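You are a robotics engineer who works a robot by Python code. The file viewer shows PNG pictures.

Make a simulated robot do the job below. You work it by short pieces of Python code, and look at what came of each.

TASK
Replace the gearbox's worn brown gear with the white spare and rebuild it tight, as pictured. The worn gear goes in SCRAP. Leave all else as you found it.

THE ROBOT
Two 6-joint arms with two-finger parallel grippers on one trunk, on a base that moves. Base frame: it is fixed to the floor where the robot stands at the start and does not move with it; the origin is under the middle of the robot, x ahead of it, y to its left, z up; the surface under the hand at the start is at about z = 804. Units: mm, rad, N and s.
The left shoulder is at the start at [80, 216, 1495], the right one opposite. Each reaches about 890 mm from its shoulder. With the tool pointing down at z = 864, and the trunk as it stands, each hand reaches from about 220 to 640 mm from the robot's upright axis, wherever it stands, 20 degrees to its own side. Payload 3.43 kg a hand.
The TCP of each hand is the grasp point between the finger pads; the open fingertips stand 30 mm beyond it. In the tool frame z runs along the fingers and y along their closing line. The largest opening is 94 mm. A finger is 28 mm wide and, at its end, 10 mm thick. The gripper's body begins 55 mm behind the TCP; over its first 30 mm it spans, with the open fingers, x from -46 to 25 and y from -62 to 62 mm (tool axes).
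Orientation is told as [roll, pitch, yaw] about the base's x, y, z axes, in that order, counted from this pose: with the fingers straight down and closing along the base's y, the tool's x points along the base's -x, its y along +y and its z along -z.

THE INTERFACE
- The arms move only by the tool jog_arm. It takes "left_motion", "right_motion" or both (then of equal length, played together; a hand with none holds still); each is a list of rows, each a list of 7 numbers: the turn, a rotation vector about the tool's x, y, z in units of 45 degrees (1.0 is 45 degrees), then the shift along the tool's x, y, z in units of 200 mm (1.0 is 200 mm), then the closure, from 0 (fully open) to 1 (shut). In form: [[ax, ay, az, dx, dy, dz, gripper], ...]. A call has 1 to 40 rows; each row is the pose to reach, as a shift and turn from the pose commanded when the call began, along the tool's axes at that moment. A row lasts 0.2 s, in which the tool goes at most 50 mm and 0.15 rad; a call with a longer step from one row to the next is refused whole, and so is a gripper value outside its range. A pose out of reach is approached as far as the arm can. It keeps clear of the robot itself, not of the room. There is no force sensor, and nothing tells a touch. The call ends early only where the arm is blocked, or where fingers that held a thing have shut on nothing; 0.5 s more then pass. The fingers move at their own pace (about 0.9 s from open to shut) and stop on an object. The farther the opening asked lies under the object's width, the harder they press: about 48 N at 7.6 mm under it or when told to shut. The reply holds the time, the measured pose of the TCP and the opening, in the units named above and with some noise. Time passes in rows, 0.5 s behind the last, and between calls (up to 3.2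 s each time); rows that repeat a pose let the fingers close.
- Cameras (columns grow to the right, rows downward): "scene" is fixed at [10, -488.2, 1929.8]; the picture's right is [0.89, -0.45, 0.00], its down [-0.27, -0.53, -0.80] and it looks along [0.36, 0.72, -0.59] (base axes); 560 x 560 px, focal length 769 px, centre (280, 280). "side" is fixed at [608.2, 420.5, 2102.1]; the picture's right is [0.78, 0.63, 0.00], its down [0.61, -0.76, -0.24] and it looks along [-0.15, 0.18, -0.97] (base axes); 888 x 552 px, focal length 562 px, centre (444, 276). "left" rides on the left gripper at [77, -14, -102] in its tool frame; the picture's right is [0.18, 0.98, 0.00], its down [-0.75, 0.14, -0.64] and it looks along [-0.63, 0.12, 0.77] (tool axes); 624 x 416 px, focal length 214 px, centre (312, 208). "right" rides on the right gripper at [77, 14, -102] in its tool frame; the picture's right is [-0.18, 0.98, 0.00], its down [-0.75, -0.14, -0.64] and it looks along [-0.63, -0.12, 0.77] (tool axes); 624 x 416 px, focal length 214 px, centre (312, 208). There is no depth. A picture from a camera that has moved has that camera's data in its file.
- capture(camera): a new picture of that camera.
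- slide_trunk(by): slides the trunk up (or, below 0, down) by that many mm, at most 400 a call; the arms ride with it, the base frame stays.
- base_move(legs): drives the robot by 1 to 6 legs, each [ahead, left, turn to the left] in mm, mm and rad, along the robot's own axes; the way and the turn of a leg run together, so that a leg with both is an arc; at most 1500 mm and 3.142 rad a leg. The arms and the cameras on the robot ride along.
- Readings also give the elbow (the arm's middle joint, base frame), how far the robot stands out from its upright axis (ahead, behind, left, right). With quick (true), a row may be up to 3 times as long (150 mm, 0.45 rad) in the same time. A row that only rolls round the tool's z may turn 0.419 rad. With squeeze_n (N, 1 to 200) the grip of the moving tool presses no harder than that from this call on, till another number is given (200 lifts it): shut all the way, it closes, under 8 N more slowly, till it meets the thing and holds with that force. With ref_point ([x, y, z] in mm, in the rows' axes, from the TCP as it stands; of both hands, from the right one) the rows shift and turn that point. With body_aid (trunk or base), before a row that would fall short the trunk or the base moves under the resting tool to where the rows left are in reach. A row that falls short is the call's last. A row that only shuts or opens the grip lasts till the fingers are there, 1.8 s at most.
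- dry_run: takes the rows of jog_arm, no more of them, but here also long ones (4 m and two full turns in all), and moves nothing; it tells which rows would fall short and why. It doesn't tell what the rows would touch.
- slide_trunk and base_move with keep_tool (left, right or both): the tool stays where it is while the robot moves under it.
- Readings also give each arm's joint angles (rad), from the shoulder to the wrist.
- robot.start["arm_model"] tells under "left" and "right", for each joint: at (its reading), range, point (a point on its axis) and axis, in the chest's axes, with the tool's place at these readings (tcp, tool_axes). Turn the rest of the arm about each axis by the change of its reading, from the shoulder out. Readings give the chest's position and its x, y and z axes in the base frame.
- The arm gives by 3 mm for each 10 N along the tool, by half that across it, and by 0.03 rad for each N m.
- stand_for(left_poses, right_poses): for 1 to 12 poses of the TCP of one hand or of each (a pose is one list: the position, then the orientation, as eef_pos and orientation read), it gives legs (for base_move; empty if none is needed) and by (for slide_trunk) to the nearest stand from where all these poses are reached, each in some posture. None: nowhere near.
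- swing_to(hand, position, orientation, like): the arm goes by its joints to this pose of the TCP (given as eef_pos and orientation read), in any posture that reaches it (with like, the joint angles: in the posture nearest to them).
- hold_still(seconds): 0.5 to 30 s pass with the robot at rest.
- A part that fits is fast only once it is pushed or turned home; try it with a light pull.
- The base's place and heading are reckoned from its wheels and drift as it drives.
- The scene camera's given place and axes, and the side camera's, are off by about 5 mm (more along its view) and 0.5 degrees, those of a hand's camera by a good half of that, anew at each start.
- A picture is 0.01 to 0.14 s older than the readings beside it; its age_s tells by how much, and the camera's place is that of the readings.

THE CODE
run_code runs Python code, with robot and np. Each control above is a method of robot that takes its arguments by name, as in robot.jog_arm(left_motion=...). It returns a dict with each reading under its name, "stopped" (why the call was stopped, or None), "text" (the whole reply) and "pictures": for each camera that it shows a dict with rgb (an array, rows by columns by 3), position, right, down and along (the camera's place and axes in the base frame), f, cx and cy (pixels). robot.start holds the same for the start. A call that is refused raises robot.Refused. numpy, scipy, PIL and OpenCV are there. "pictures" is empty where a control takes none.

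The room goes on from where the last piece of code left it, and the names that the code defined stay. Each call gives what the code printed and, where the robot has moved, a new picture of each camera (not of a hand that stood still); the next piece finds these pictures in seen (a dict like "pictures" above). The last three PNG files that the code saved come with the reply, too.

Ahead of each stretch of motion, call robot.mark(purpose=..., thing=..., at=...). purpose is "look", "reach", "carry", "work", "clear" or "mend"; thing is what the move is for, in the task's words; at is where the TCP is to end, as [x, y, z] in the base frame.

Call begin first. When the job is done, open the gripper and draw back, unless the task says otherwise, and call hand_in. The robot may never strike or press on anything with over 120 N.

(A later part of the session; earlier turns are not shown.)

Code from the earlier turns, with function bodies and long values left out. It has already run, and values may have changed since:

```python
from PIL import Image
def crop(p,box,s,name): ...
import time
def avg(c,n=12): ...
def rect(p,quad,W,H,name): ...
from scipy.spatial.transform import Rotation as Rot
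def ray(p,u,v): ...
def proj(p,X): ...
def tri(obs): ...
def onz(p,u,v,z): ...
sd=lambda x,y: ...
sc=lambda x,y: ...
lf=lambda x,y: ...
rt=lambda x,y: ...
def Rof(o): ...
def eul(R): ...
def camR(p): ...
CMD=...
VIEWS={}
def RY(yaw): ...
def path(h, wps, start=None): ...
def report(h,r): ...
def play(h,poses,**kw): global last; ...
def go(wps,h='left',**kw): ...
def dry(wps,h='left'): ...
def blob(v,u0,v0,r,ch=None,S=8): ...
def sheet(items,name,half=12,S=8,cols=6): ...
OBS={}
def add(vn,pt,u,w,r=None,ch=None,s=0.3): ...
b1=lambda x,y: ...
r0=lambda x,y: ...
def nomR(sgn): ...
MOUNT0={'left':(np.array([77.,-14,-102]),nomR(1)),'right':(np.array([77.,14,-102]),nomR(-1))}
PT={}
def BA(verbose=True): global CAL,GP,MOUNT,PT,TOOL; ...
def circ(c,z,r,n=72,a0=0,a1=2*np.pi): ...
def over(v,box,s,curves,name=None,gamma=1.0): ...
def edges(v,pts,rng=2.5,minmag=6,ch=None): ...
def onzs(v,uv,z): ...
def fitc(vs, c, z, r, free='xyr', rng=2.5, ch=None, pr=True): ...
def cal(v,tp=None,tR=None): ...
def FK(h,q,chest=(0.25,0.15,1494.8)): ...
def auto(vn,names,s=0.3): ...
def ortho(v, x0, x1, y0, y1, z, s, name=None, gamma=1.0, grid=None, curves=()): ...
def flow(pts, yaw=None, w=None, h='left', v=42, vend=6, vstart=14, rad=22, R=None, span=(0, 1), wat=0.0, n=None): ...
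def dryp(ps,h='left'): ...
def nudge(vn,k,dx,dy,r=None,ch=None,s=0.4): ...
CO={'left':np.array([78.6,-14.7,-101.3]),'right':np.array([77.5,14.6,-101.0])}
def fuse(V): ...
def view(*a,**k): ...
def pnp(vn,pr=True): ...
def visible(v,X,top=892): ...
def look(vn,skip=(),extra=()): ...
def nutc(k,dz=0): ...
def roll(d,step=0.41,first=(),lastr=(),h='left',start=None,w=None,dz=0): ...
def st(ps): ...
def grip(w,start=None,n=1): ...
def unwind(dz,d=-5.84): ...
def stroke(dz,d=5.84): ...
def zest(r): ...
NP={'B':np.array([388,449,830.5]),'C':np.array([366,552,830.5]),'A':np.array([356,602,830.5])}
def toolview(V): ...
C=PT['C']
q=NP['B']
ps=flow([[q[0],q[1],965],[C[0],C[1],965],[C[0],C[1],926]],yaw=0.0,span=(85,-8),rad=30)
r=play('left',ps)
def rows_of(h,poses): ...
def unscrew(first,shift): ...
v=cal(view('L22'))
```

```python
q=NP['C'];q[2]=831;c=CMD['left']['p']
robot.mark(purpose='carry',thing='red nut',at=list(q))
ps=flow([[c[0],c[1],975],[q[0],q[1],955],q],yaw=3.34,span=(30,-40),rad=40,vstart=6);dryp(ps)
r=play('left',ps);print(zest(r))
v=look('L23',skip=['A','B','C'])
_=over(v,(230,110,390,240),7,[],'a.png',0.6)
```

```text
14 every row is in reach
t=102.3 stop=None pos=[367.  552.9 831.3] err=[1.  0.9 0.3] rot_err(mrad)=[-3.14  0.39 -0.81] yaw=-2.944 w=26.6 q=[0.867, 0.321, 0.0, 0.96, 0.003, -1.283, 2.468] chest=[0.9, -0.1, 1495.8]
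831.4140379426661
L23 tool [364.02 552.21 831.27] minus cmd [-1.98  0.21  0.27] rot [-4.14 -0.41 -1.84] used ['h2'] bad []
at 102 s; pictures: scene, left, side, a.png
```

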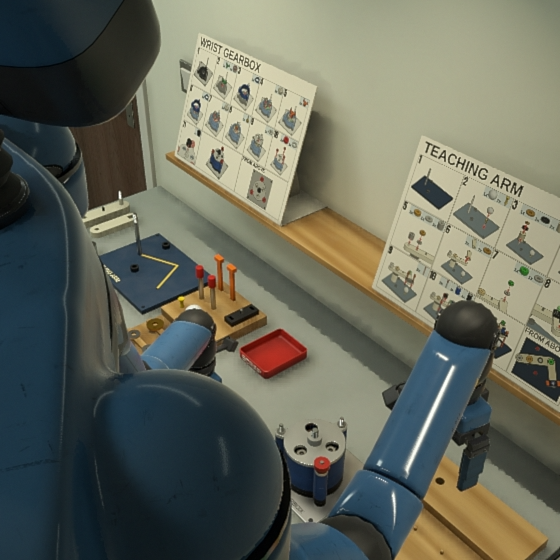

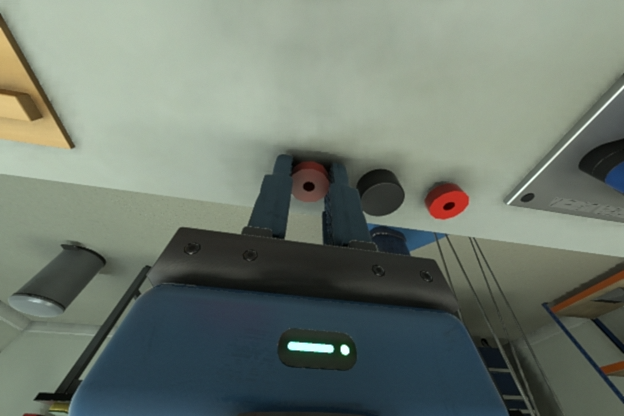

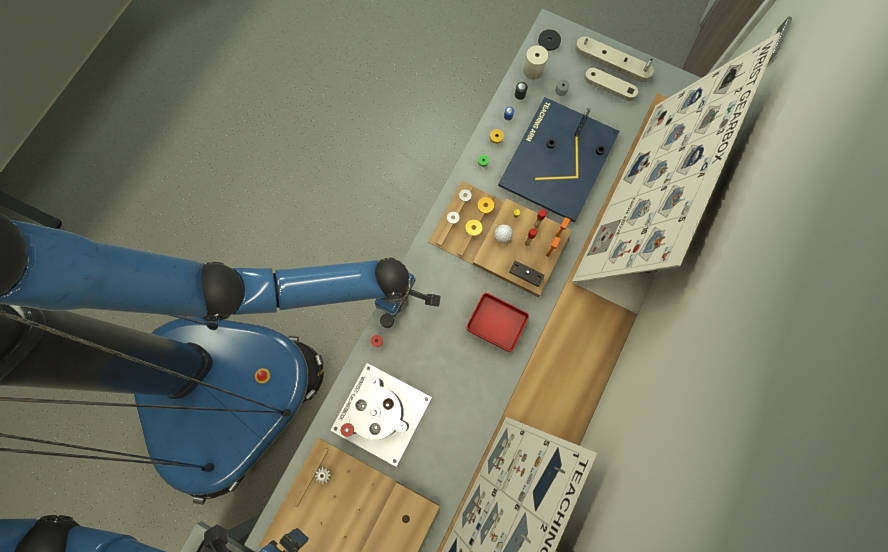

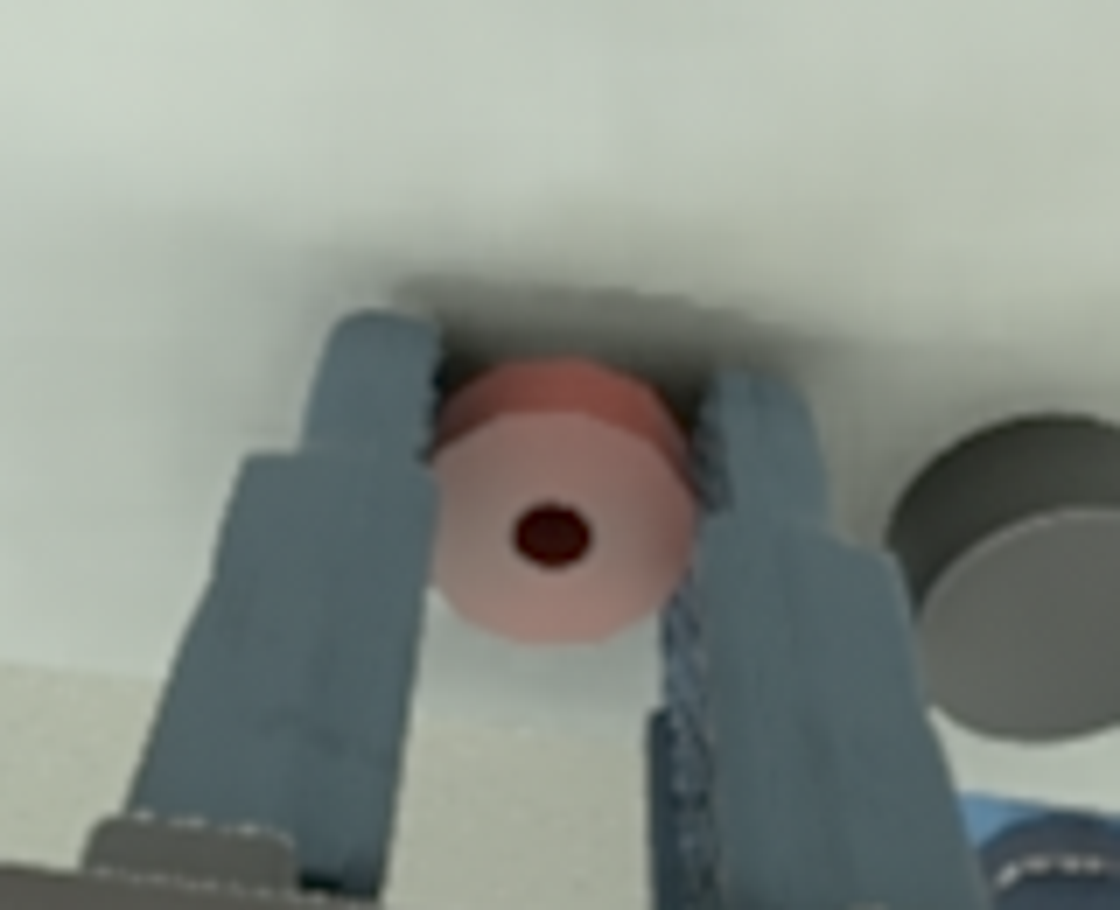

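```python
robot.mark(purpose='clear',thing='red nut',at=list(NP['C']))
r=play('left',grip(38))
v=look('L24',skip=['A','B','C'])
LV=[V for V in VIEWS.values() if V['cam']=='left']
Am=np.vstack([np.hstack([V['tR'],np.eye(3)[:,:2]]) for V in LV]);bm=np.concatenate([V['position']-V['tp_raw'] for V in LV])
sol=np.linalg.lstsq(Am,bm,rcond=None)[0];print(sol,(Am@sol-bm).reshape(-1,3).std(0))
CO['left']=sol[:3];CB={'left':np.r_[sol[3:],0],'right':np.zeros(3)}
def fuse(V):
    if V['cam'] not in CO: return
    if 'tp_raw' not in V: V['tp_raw'],V['tR_raw']=V['tp'],V['tR']
    R2=Rot.from_matrix(camR(V)@MOUNT0[V['cam']][1].T)
    V['tR']=Rot.concatenate([Rot.from_matrix(V['tR_raw']),R2]).mean().as_matrix()
    V['tp']=(V['tp_raw']+V['position']-V['tR']@CO[V['cam']]-CB[V['cam']])/2
for V in VIEWS.values(): fuse(V)
for k in [k for k in OBS if k[0] in('L9b',)]: del OBS[k]
auto('L10',['h2']);auto('L13',['h2']);auto('L15',['h2']);auto('L21',['pin3'])
OBS.pop(('L15','B'),None)
t=time.time();BA();print(time.time()-t)
for n in TOOL:
    V=VIEWS[n];tp,tR=TOOL[n];print(n,'yaw %.1f'%eul(tR)[2],'raw',tp-V['tp_raw'],'cmd',tp-V['cmd']['p'])
G0=np.mean([PT[k] for k in 'ABC'],0)[:2];print(G0)
```

```text
t=103.3 stop=None pos=[366.5 552.8 831.7] err=[0.5 0.8 0.7] rot_err(mrad)=[-2.74 -1.57 -0.82] yaw=-2.944 w=38.0 q=[0.869, 0.319, 0.0, 0.963, 0.003, -1.285, 2.468] chest=[0.6, -0.3, 1495.8]
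L24 tool [363.79 552.54 831.02] minus cmd [-2.21  0.54  0.02] rot [-3.2  -1.39 -1.81] used ['h2'] bad []
[  77.4   -14.41 -101.45   -1.32   -0.41] [0.73 0.53 0.67]
cost 57.79317325722067 dof 249
left [ 5.53  2.01 -2.68  1.8  -8.02 -3.64] +- [0.25 0.21 1.28 1.05 1.03 0.99]
right [ 0.35 -0.    0.69 -1.21 -1.06 -0.25] +- [1.4  1.56 1.51 3.18 3.19 2.81]
side [ 0.17  1.52  1.7  -0.22  0.74 -0.6 ] +- [4.07 3.8  2.9  3.06 3.23 1.99]
scene [ 3.7   5.22 -1.81 10.73  1.23 -2.21] +- [6.51 6.47 5.84 4.99 4.76 3.96]
L1 [ 0.66 -0.68 -0.05  0.12  0.74  0.01]
L10 [-0.3  -0.25  0.44 -0.37  0.11  0.16]
L13 [ 1.17  0.18  0.64 -0.03 -0.39  0.16]
L15 [-0.17  1.18 -0.12  0.36  0.15 -0.09]
L18 [ 0.15 -0.21 -0.45  0.05 -0.42  0.32]
L19 [ 0.07 -0.3   0.16 -0.1  -0.04 -0.02]
L2 [-0.19 -0.32 -0.37  0.02  0.09 -0.61]
L20 [-0.02  0.12 -0.07  0.04  0.01  0.01]
L21 [ 0.31  0.6   0.63 -0.22 -0.28 -0.38]
L23 [-0.37 -0.09  0.21 -0.22 -0.   -0.37]
L24 [-0.22  0.29 -0.37  0.4   0.14 -0.14]
L3 [-0.35 -0.32 -0.21  0.09  0.25  0.26]
L4 [-0.41 -0.02 -0.43 -0.27 -0.05  0.32]
L5 [ 0.05  0.16 -0.66  0.13 -0.51 -0.32]
L6 [ 0.07  0.02  0.04 -0.03 -0.02  0.05]
L7 [ 0.12 -0.3   0.3  -0.24 -0.08  0.02]
L8 [ 0.37  0.56 -0.13  0.29  0.25  0.16]
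L9 [-0.5  -0.62  0.59 -0.37  0.11 -0.07]
left0 [ 0.06  0.4   0.    0.18 -0.23  0.11]
right0 [-0.01 -0.   -0.02 -0.05 -0.05 -0.02]
A [476.83 269.69 909.64] +- [0.25 0.25 1.29]
B [454.46 378.5  909.66] +- [0.16 0.17 1.29]
C [559.72 343.34 909.67] +- [0.23 0.23 1.29]
blk1 [621.87 243.42 821.33] +- [0.91 0.73 1.44]
blk2 [672.38  -0.45 821.34] +- [1.12 1.08 1.44]
blk3 [775.63  19.39 821.34] +- [1.45 1.17 1.44]
h1 [443.59 242.78 803.4 ] +- [0.26 0.26 1.32]
h2 [413.33 389.8  803.4 ] +- [0.14 0.15 1.31]
h3 [560.41 420.01 803.4 ] +- [0.34 0.35 1.32]
h4 [590.7  273.09 803.41] +- [0.31 0.32 1.32]
hole [685.49 200.54 821.33] +- [0.6  0.5  1.43]
knob [497.35 330.82 922.75] +- [0.54 0.46 1.71]
p1 [525.08 193.01 804.95] +- [0.54 0.54 1.48]
p2 [537.3  134.54 804.96] +- [0.59 0.63 1.48]
p3 [549.38  75.64 804.95] +- [0.65 0.74 1.48]
p4 [584.17 205.3  804.95] +- [0.64 0.58 1.48]
p5 [596.3  146.41 804.96] +- [0.69 0.65 1.48]
p6 [608.63  87.7  804.95] +- [0.75 0.75 1.48]
pin1 [467.57 324.39 879.32] +- [0.44 0.26 2.02]
pin3 [506.82 358.78 878.86] +- [0.17 0.21 1.33]
rail1 [460.86 200.26 808.21] +- [0.66 0.88 2.08]
rail2 [488.51  68.93 808.21] +- [0.83 1.09 2.08]
spare [488.72 152.73 822.58] +- [0.35 0.43 1.4 ]
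{'s1': array([ 23.87,  39.63, -61.66]), 's2': array([ 23.95,  21.73, -61.74]), 'ft': array([14.77,  0.66, 30.11])}
5.6444127559661865
L1 yaw 0.2 raw [ 0.77 -0.99 -0.62] cmd [-0.83 -2.19  0.08]
L10 yaw -2.5 raw [-0.09  0.2  -0.15] cmd [ 0.   -0.15  1.05]
L13 yaw -2.5 raw [ 1.52 -0.27  0.61] cmd [ 0.82  0.37 -0.59]
L15 yaw -2.5 raw [-0.26  0.99  0.34] cmd [ 0.24 -0.07 -0.06]
L18 yaw -2.9 raw [ 0.45  0.31 -0.01] cmd [-0.05  0.71  0.59]
L19 yaw -2.9 raw [-0.3  -0.06  0.14] cmd [ 0.7  -0.46 -1.16]
L2 yaw 0.2 raw [-0.25 -0.26 -0.12] cmd [ 0.25 -0.26  0.08]
L20 yaw -2.9 raw [-0.1   0.25 -0.39] cmd [ 0.4   0.15 -0.59]
L21 yaw 0.0 raw [0.71 0.85 0.39] cmd [ 0.73  1.81 -0.61]
L23 yaw -2.9 raw [-0.58 -0.22 -0.12] cmd [0.42 0.68 0.18]
L24 yaw -2.9 raw [-0.37  0.18 -0.75] cmd [ 0.13  0.98 -0.05]
L3 yaw 0.2 raw [-0.39 -0.33  0.05] cmd [ 1.11 -0.23  0.55]
L4 yaw 0.2 raw [ 0.2   0.   -0.65] cmd [ 0.    0.   -0.85]
L5 yaw 0.2 raw [-0.02  0.29 -0.55] cmd [ 0.48  0.39 -0.65]
L6 yaw 0.2 raw [ 0.02 -0.15  0.18] cmd [ 0.52  0.25 -0.82]
L7 yaw 0.2 raw [-0.52 -0.19  0.83] cmd [ 0.48  0.91 -0.17]
L8 yaw -2.5 raw [ 0.67  0.8  -0.84] cmd [-0.91  0.36 -0.94]
L9 yaw -2.5 raw [-0.15 -1.08  0.81] cmd [-0.15  0.47  1.31]
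left0 yaw 0.0 raw [ 0.16  0.21 -0.16] cmd [ 0.26  0.01 -0.26]
right0 yaw -0.0 raw [ 0.02 -0.03 -0.04] cmd [ 0.32 -0.13 -0.24]
[497.   330.51]
at 103 s; pictures: scene, left, side
```

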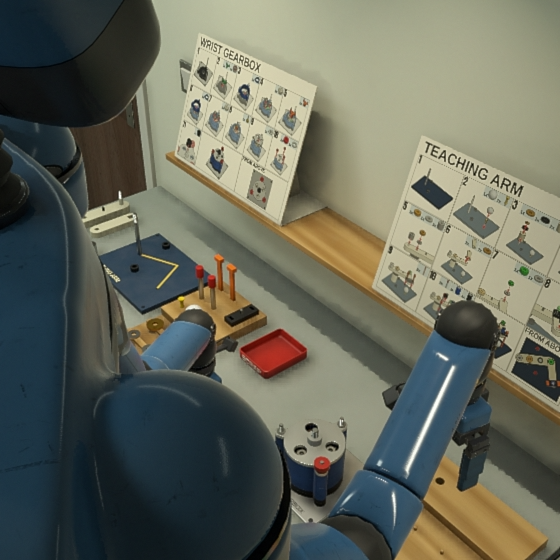

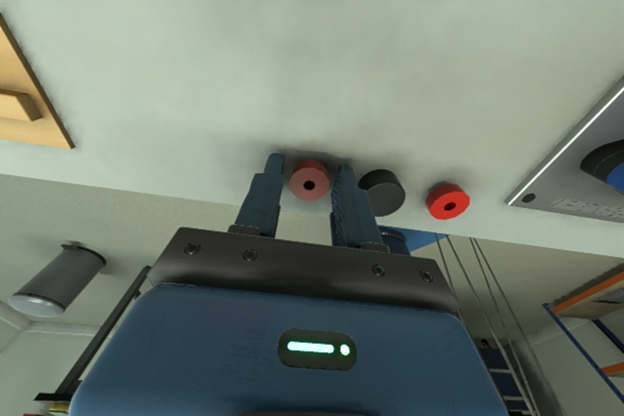

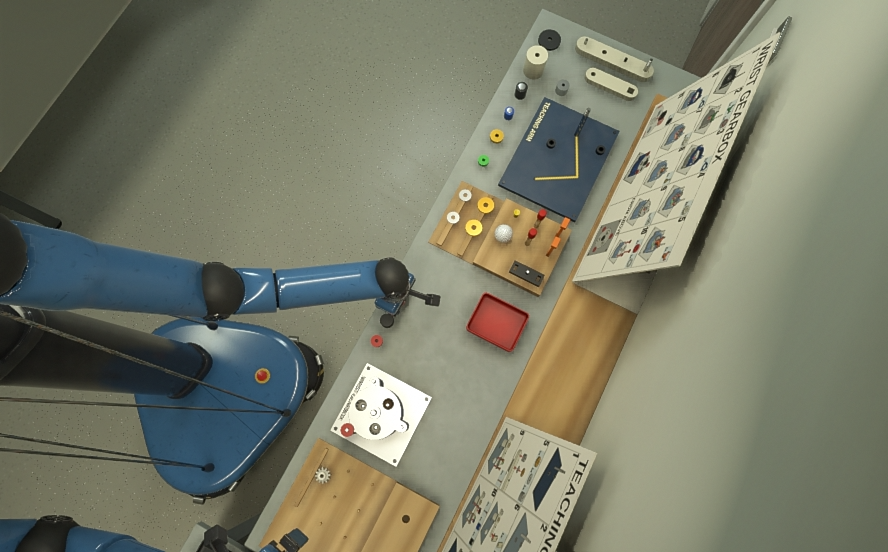

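```python
A=PT['A'];q=NP['C']
ps=flow([[q[0],q[1],965],[A[0]-.3,A[1]-.3,968],[A[0]-.3,A[1]-.3,926]],yaw=-0.125,span=(40,-8),rad=45);dryp(ps)
robot.mark(purpose='reach',thing='red nut',at=[A[0],A[1],926])
r=play('left',ps)
v=look('L25',skip=['B','C'])
_=over(v,(230,110,390,240),7,nutc('A'),'a.png',0.7)
```

```text
27 every row is in reach
t=109.2 stop=None pos=[477.4 268.5 926.4] err=[ 0.87 -0.89  0.4 ] rot_err(mrad)=[ 0.89  6.94 -4.  ] yaw=-0.129 w=38.0 q=[0.133, 0.126, 0.0, 1.536, 0.0, -1.665, -0.26] chest=[0.5, -0.5, 1495.8]
L25 tool [476.98 268.87 926.54] minus cmd [ 0.46 -0.51  0.54] rot [ 0.41  6.79 -3.98] used ['h1', 'h2', 'h4', 'A', 'spare'] bad []
at 109 s; pictures: scene, left, side, a.png
```

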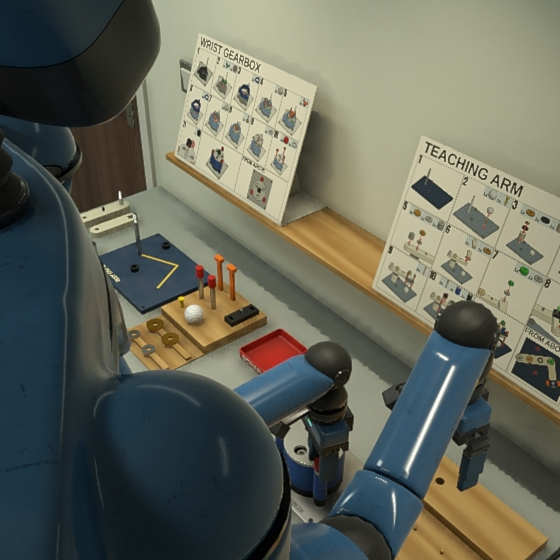

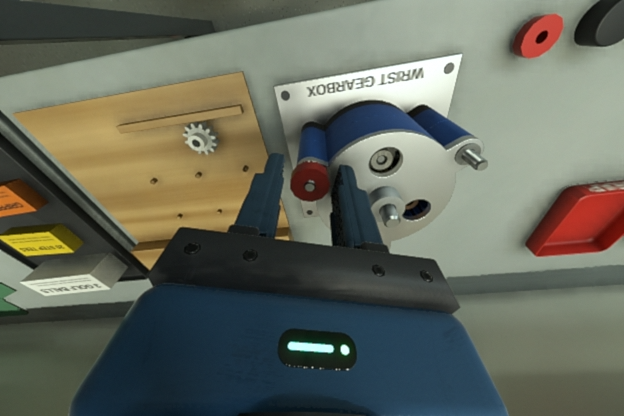

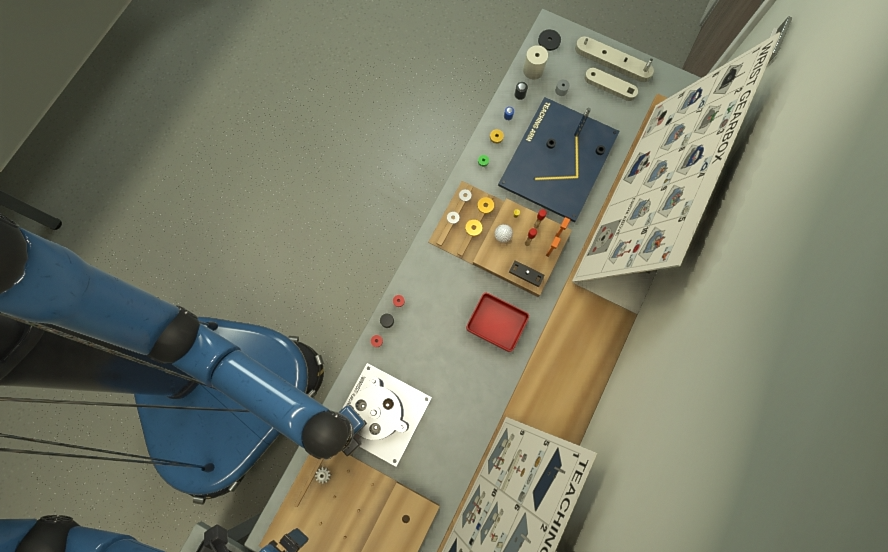

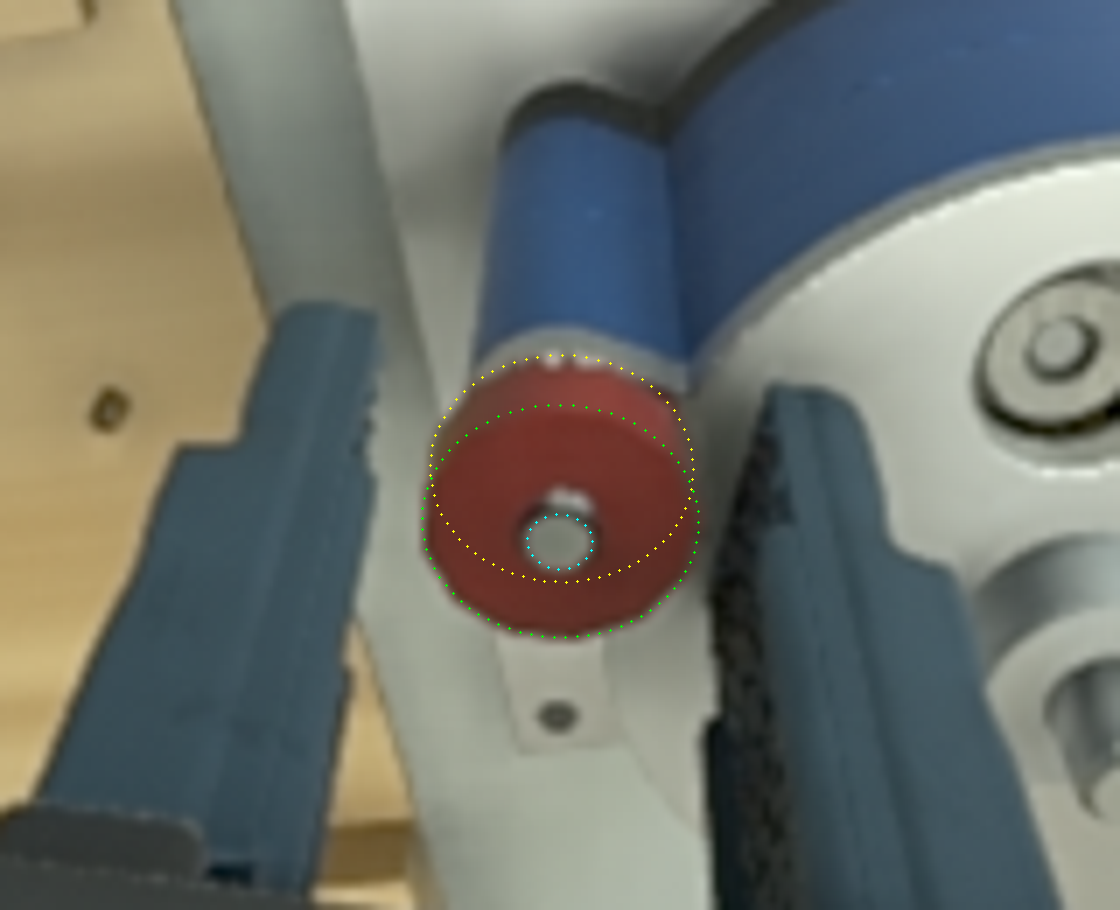

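```python
robot.mark(purpose='work',thing='red nut',at=[A[0],A[1],935])
unscrew(3.19,np.array([0,0.3,0]))
v=cal(view('L26'))
_=over(v,(230,110,390,240),7,nutc('A'),'a.png',0.7)
```

```text
t=112.4 stop=None pos=[476.8 269.4 927.6] err=[ 0.27 -0.29  1.6 ] rot_err(mrad)=[3.21 2.77 5.  ] yaw=3.07 w=26.4 q=[0.133, 0.122, 0.0, 1.538, -0.005, -1.663, 2.937] chest=[-0.4, 0.2, 1494.6]
t=117.3 stop=None pos=[476.8 269.1 925.4] err=[ 0.27 -0.59 -0.6 ] rot_err(mrad)=[ 1.94  6.1  -0.01] yaw=-2.775 w=26.7 q=[0.134, 0.124, 0.0, 1.534, -0.002, -1.663, -2.911] chest=[-0.4, 0.3, 1494.8]
t=120.6 stop=None pos=[476.  269.4 925.9] err=[-0.53 -0.29 -1.3 ] rot_err(mrad)=[ 2.3   3.83 -1.  ] yaw=3.064 w=26.7 q=[0.134, 0.122, 0.0, 1.539, -0.003, -1.663, 2.93] chest=[-0.5, -0.0, 1494.9]
stroke 1 925.192271712155 926.0572214033124 927.2
t=125.2 stop=None pos=[477.  269.5 925.8] err=[ 0.47 -0.19 -1.4 ] rot_err(mrad)=[-0.36  0.93 -5.  ] yaw=-2.78 w=26.6 q=[0.134, 0.122, 0.0, 1.539, 0.0, -1.663, -2.913] chest=[-0.4, 0.8, 1494.8]
t=128.6 stop=None pos=[476.6 268.5 928. ] err=[ 0.07 -1.19 -0.4 ] rot_err(mrad)=[1.07 0.92 2.  ] yaw=3.067 w=26.6 q=[0.134, 0.122, 0.0, 1.543, -0.002, -1.667, 2.934] chest=[-0.1, 0.2, 1494.8]
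stroke 2 926.0235922634206 927.2497632845734 928.4000000000001
t=133.2 stop=None pos=[476.2 268.5 928.2] err=[-0.33 -1.19 -0.2 ] rot_err(mrad)=[-0.93 -0.36 -1.  ] yaw=-2.776 w=26.6 q=[0.136, 0.12, 0.0, 1.546, 0.002, -1.665, -2.911] chest=[-0.2, 0.3, 1494.8]
t=136.7 stop=None pos=[477.  270.4 930.2] err=[0.47 0.71 0.6 ] rot_err(mrad)=[-1.92  1.15 -1.  ] yaw=3.064 w=26.6 q=[0.136, 0.12, 0.0, 1.548, 0.002, -1.67, 2.929] chest=[-0.5, 0.1, 1494.8]
stroke 3 927.9693474451174 929.0489686659206 929.6000000000001
t=141.2 stop=None pos=[477.4 270.5 930. ] err=[0.87 0.81 0.4 ] rot_err(mrad)=[-2.01  2.44 -1.  ] yaw=-2.776 w=26.4 q=[0.136, 0.124, 0.0, 1.545, 0.003, -1.672, -2.913] chest=[-0.2, 0.2, 1494.8]
t=144.7 stop=None pos=[476.  269.4 934.3] err=[-0.53 -0.29 -1.3 ] rot_err(mrad)=[ 2.69 -4.22  1.01] yaw=3.066 w=26.4 q=[0.133, 0.117, 0.0, 1.573, -0.002, -1.684, 2.934] chest=[-0.5, 0.2, 1494.8]
stroke 4 929.0303235023366 934.9813089852132 935.6000000000001
at 145 s; pictures: scene, left, side, a.png
```

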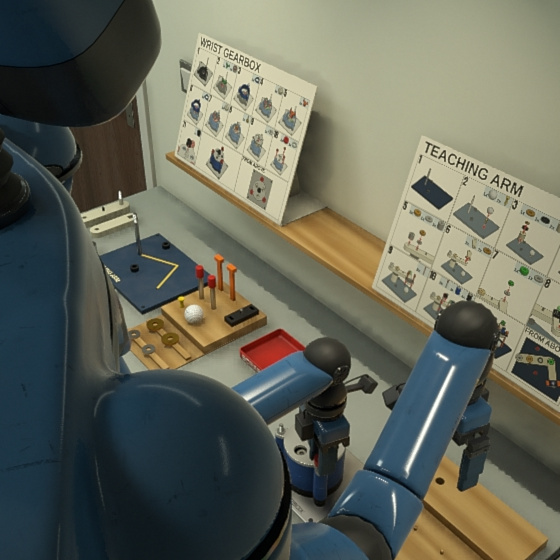

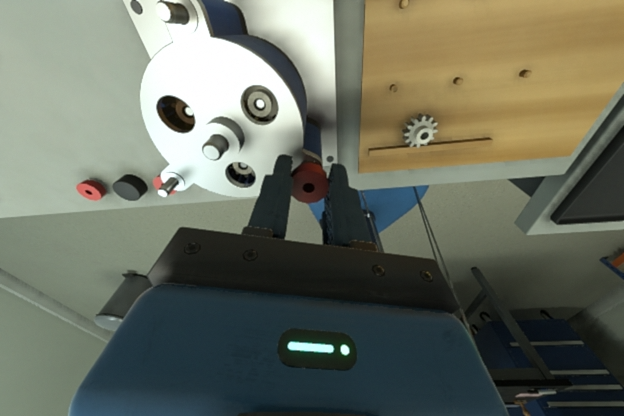

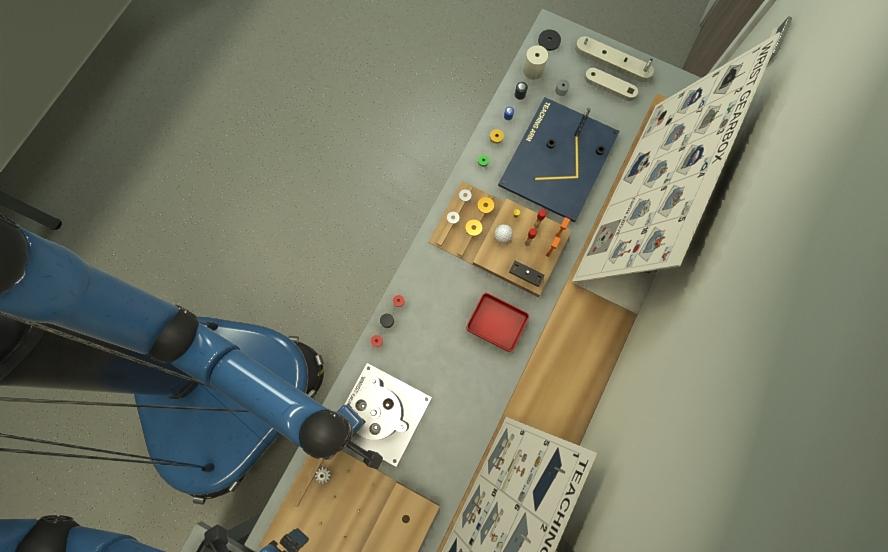

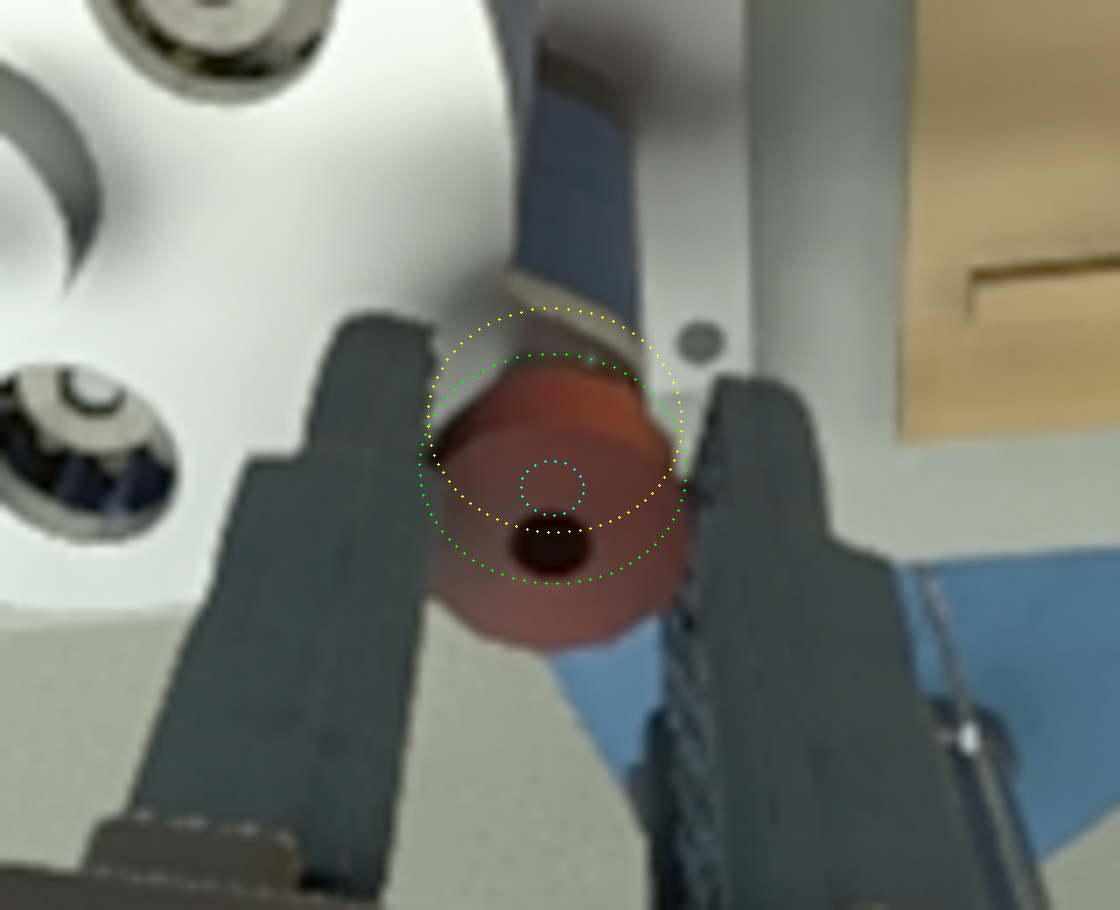

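```python
q=NP['A'];q[:]=[356,603,830.0];c=CMD['left']['p']
robot.mark(purpose='carry',thing='red nut',at=list(q))
ps=flow([[c[0],c[1],975],[q[0],q[1],945],q],rad=45,vstart=6);dryp(ps)
r=play('left',ps);print(zest(r))
assert not r['stopped'] and r['left_gripper_width']>24
robot.mark(purpose='clear',thing='red nut',at=list(q))
r=play('left',grip(38))
v=look('L27',skip=['A','B','C'])
_=over(v,(230,110,390,240),7,[],'a.png',0.6)
LY=0.203+2*np.pi/3
robot.mark(purpose='reach',thing='gearbox lid',at=[G0[0],G0[1],964])
ps=flow([[q[0],q[1],955],[G0[0],G0[1],975],[G0[0],G0[1],962]],yaw=LY,w=42,wat=40,span=(40,-15),rad=45);dryp(ps)
r=play('left',ps)
v=look('L28',skip=['A','B','C'])
_=over(v,(190,40,450,240),5,[circ(PT[k],PT[k][2],3.2,16) for k in 'ABC']+[circ(PT[k],891.3,8,24) for k in 'ABC'],'b.png',0.9)
```

```text
15 every row is in reach
t=148.1 stop=None pos=[357.4 602.3 829.1] err=[ 1.4 -0.7 -0.9] rot_err(mrad)=[ 1.31  3.91 -2.  ] yaw=3.063 w=26.4 q=[0.948, 0.464, 0.0, 0.728, -0.003, -1.19, 2.115] chest=[-0.4, -0.0, 1494.8]
829.8128296673085
t=148.8 stop=None pos=[357.4 602.6 828.9] err=[ 1.4 -0.4 -1.1] rot_err(mrad)=[-0.84  2.07 -2.  ] yaw=3.063 w=38.2 q=[0.949, 0.466, 0.0, 0.724, -0.002, -1.19, 2.114] chest=[-0.3, 0.3, 1494.8]
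L27 tool [357.63 602.91 829.39] minus cmd [ 1.63 -0.09 -0.61] rot [-0.13  1.64 -2.1 ] used [] bad []
13 every row is in reach
t=151.8 stop=None pos=[496.9 330.4 962.2] err=[-0.1  -0.11  0.2 ] rot_err(mrad)=[ 0.17  2.82 -0.39] yaw=2.297 w=42.6 q=[0.269, 0.215, 0.0, 1.529, 0.0, -1.747, 2.03] chest=[-0.4, 0.5, 1494.8]
L28 tool [497.57 330.13 961.68] minus cmd [ 0.57 -0.38 -0.32] rot [-0.42  1.28 -0.64] used ['h3'] bad []
at 152 s; pictures: scene, left, side, a.png, b.png
```

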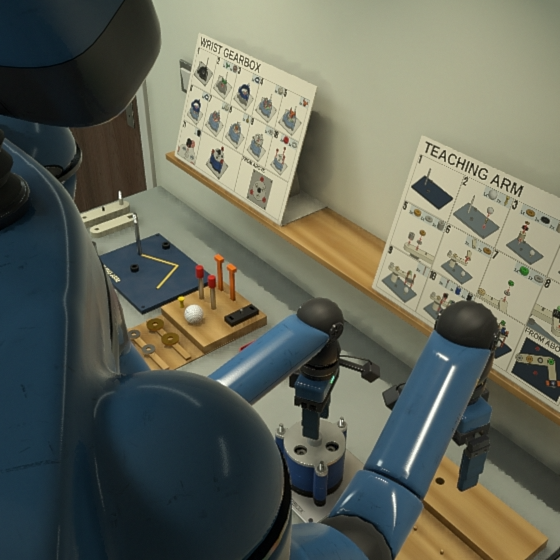

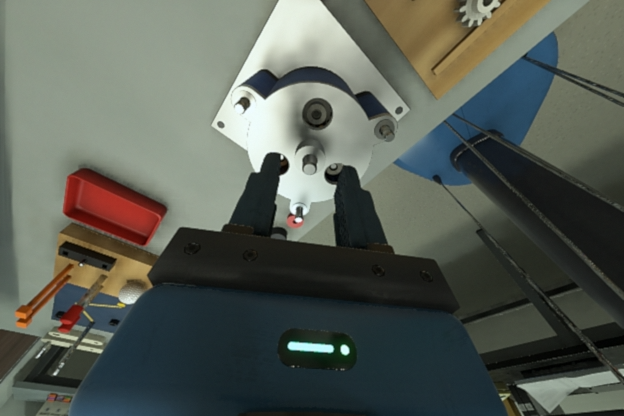

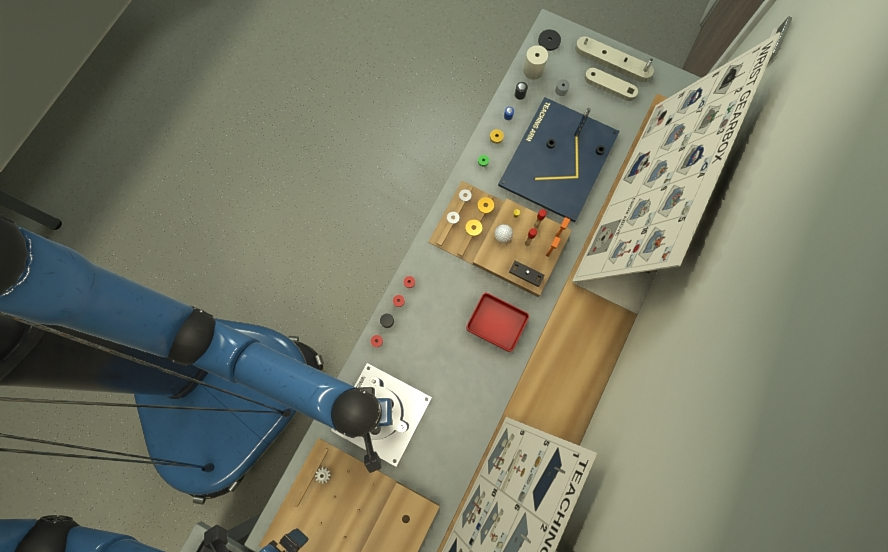

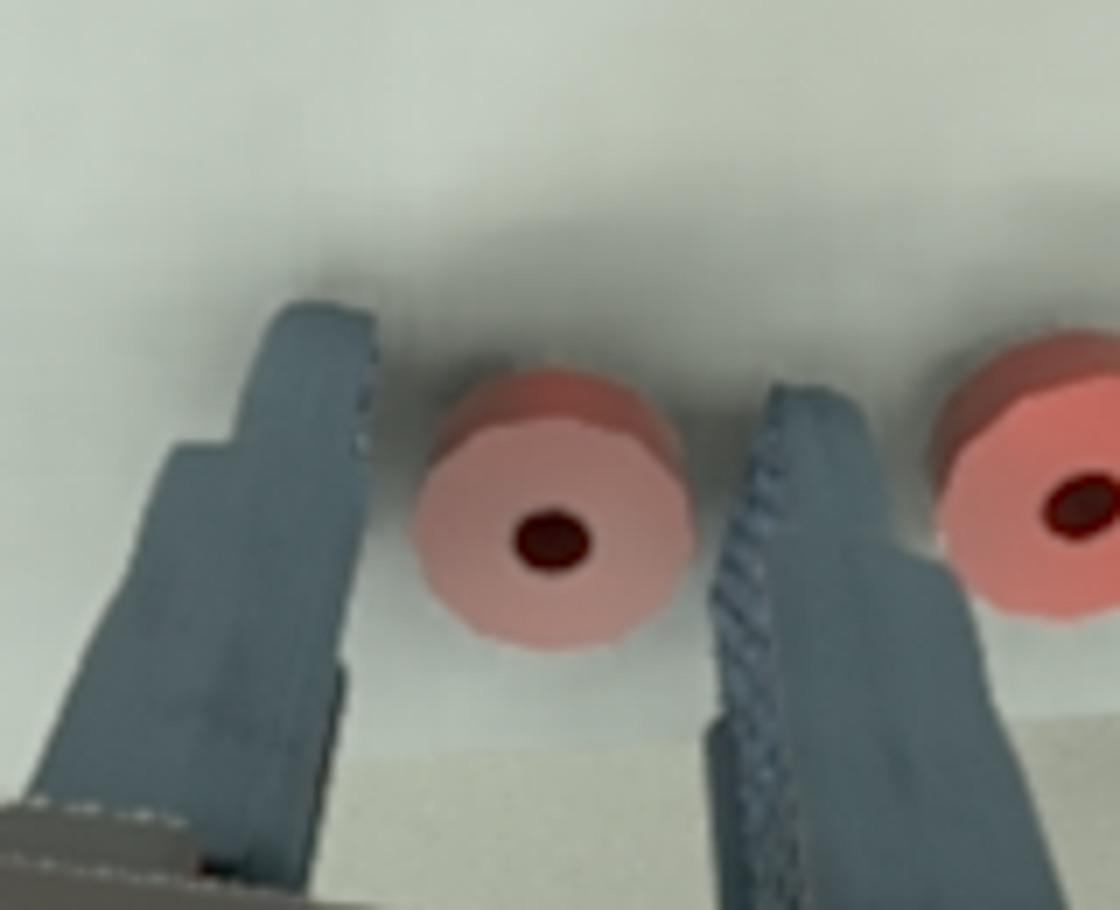

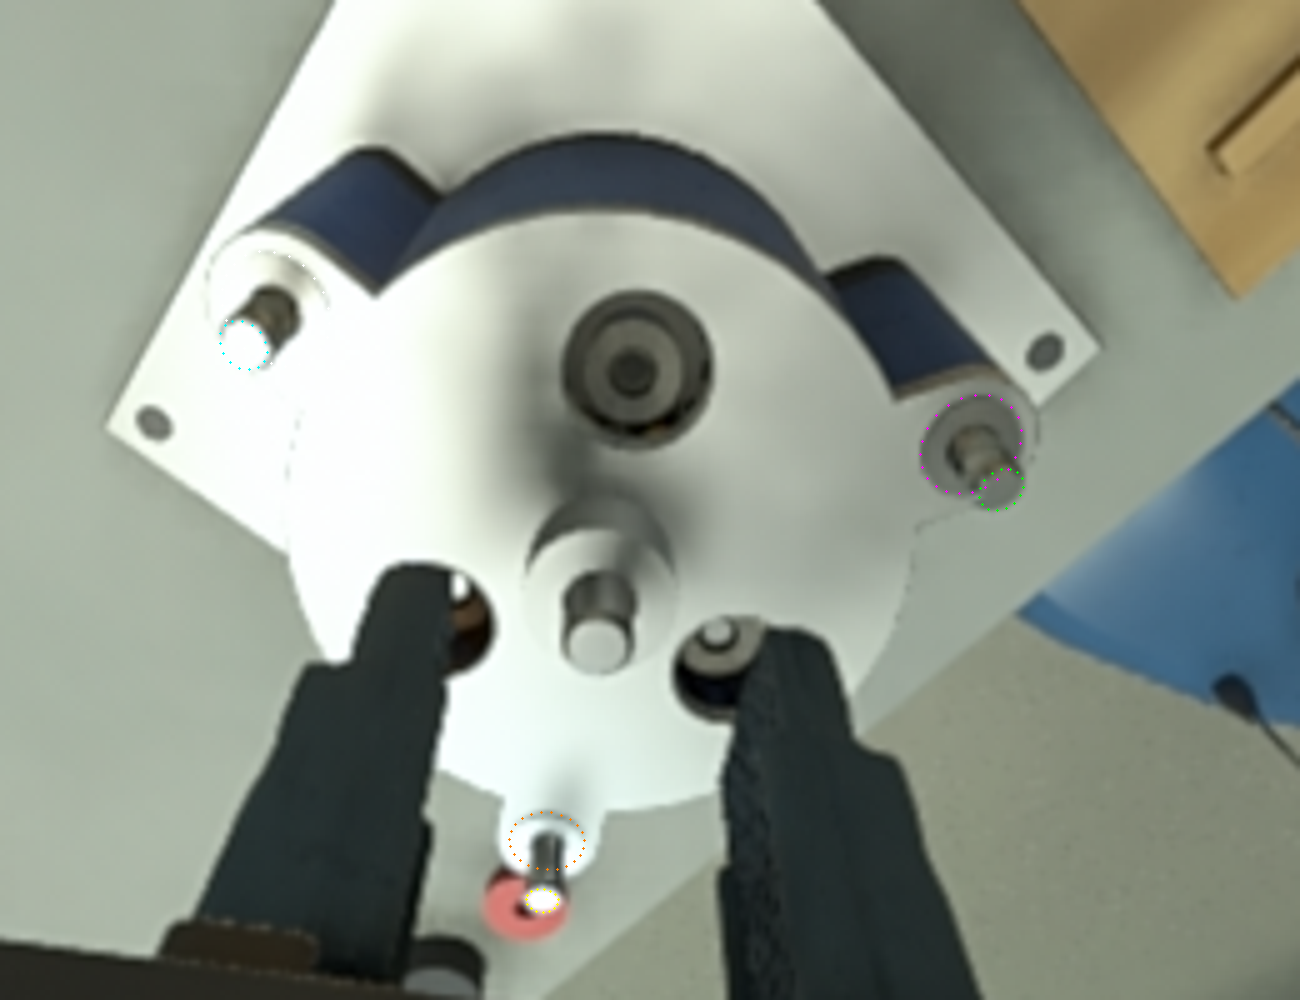

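```python
auto('L28',['h1']);v=pnp('L28')
V=lambda n:CAL[n]
print('lid');lid=fitc([(V('L1'),135,245),(V('L1'),275,310),(V('L1'),25,50),(V('L1'),80,110),(V('L18'),150,235),(V('L18'),270,350),(V('L25'),30,115)],G0,890,55,'xyzr',2)
print('hub');hub=fitc([(V('L18'),0,360),(V('L28'),200,400),(V('L8'),0,360)],G0,903,13,'zr',3)
print('shaft');sh=fitc([(V('L28'),0,360)],G0,920,4.5,'zr',3)
cs=[circ(G0,lid['z'],lid['r']),circ(G0,hub['z'],hub['r'],40),circ(G0,lid['z'],hub['r'],40),circ(G0,sh['z'],sh['r'],20)]
ims=[]
for n in ['L28','L18','L8','L25','L21','L10']:
    u=proj(V(n),[*G0,905]).astype(int);ims.append(over(V(n),(u[0]-30,u[1]-35,u[0]+30,u[1]+35),7,cs))
Image.fromarray(np.vstack([np.hstack(ims[:3]),np.hstack(ims[3:])])).save('a.png')
```

```text
L28 tool [497.59 329.99 961.74] minus cmd [ 0.59 -0.52 -0.26] rot [-0.52  1.25 -0.51] used ['h3', 'h1'] bad []
lid
{'x': 496.75, 'y': 330.32, 'z': 891.55, 'r': 54.73} n 101 mad px 0.20
hub
{'x': 497.0, 'y': 330.51, 'z': 905.65, 'r': 13.09} n 201 mad px 0.18
shaft
{'x': 497.0, 'y': 330.51, 'z': 917.69, 'r': 5.96} n 63 mad px 0.11
at 152 s; pictures: a.png
```

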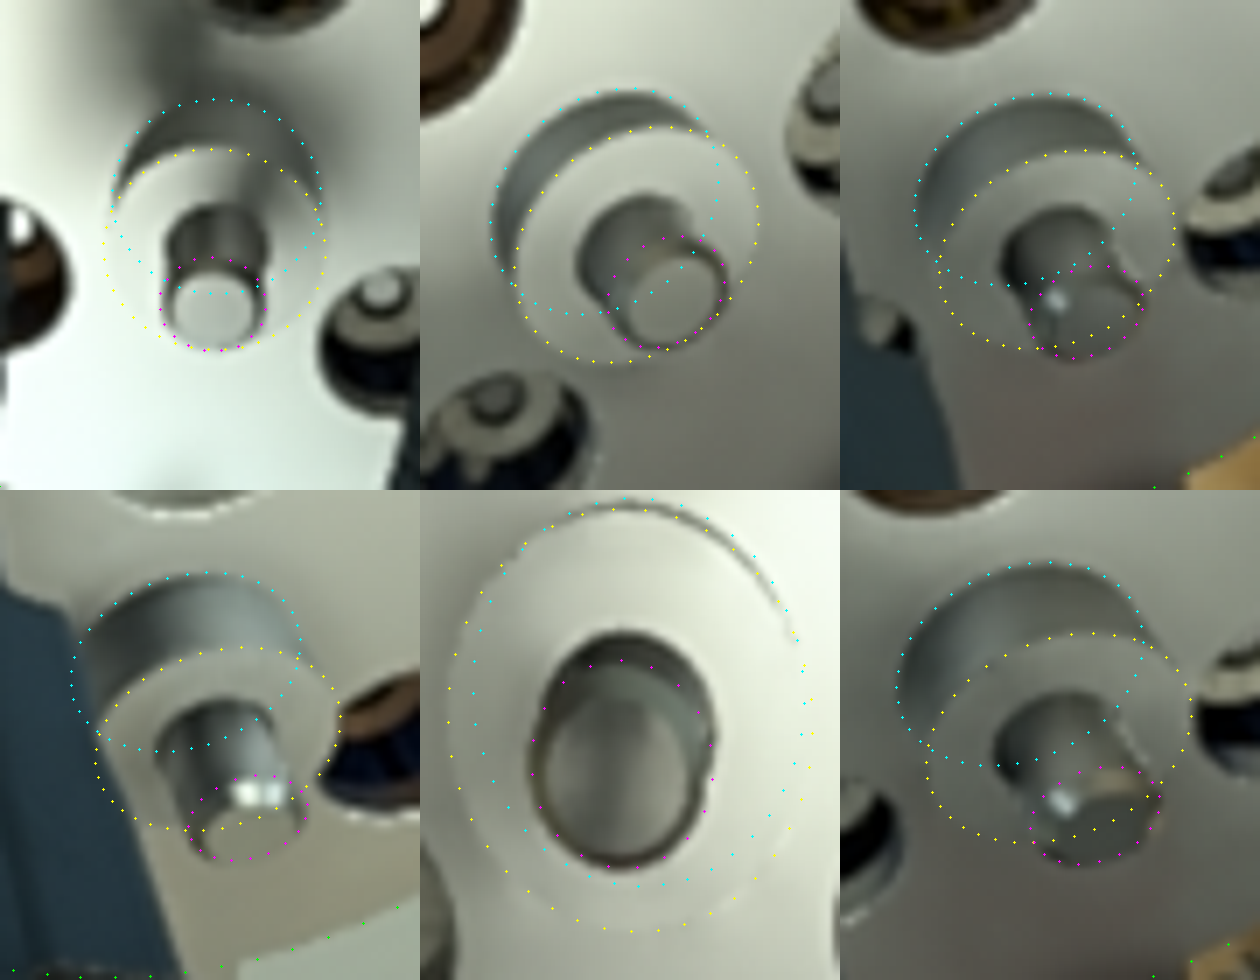

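```python
robot.mark(purpose='reach',thing='gearbox lid',at=[G0[0],G0[1],923.5])
r=play('left',flow([[G0[0]-.3,G0[1]+.1,923.3]]))
def look2(vn,names,pr=True):
    v=view(vn);auto(vn,names);c=cal(v)
    for k in names:
        if (vn,k) in OBS and np.allclose(OBS[(vn,k)][0],proj(c,PT[k])): del OBS[(vn,k)]
    return pnp(vn,pr)
v=look2('L29',['h1','h3','h4','spare'])
robot.mark(purpose='carry',thing='gearbox lid',at=[465,520,836])
r=play('left',grip(0));LIDG=dict(CMD['left'])
v=look2('L30',['h1','h3','h4','spare'])
studs=[circ(PT[k],PT[k][2],3.2,16) for k in 'ABC']
_=over(v,(170,60,450,260),5,studs,'a.png',1.3)
c=CMD['left']['p']
r=go([dict(p=c+[0,0,12],v=3)])
v=look2('L31',['h1','h3','h4','spare'])
_=over(v,(170,60,450,260),5,studs,'b.png',1.3)
s=view('S31','scene');_=over(cal(s),(260,385,360,485),10,[],'c.png',0.7)
```

```text
t=152.8 stop=None pos=[497.5 332.3 924.4] err=[0.8  1.69 1.1 ] rot_err(mrad)=[-1.33  1.5  -0.4 ] yaw=2.297 w=42.6 q=[0.272, 0.218, 0.0, 1.407, 0.0, -1.625, 2.025] chest=[-0.2, 0.1, 1494.8]
L29 tool [498.05 332.1  924.09] minus cmd [1.35 1.49 0.79] rot [-1.61  0.91 -0.36] used ['h1', 'h3'] bad []
t=153.5 stop=None pos=[496.7 330.8 923.7] err=[-0.    0.19  0.4 ] rot_err(mrad)=[-1.33  1.5  -0.4 ] yaw=2.297 w=25.1 q=[0.271, 0.216, 0.0, 1.408, 0.0, -1.627, 2.026] chest=[-0.7, -0.1, 1494.8]
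L30 tool [497.18 331.18 924.07] minus cmd [0.48 0.57 0.77] rot [-0.53  0.2   0.36] used ['h1', 'h3'] bad []
t=154.6 stop=None pos=[496.8 331.2 935.4] err=[0.1  0.59 0.1 ] rot_err(mrad)=[-1.33  1.5  -0.4 ] yaw=2.297 w=25.1 q=[0.271, 0.215, 0.0, 1.447, 0.0, -1.662, 2.026] chest=[0.0, 0.4, 1494.8]
L31 tool [497.53 331.4  934.64] minus cmd [ 0.83  0.79 -0.66] rot [-1.53  0.42  0.55] used ['h1', 'h3'] bad []
at 155 s; pictures: scene, left, side, a.png, b.png, c.png
```

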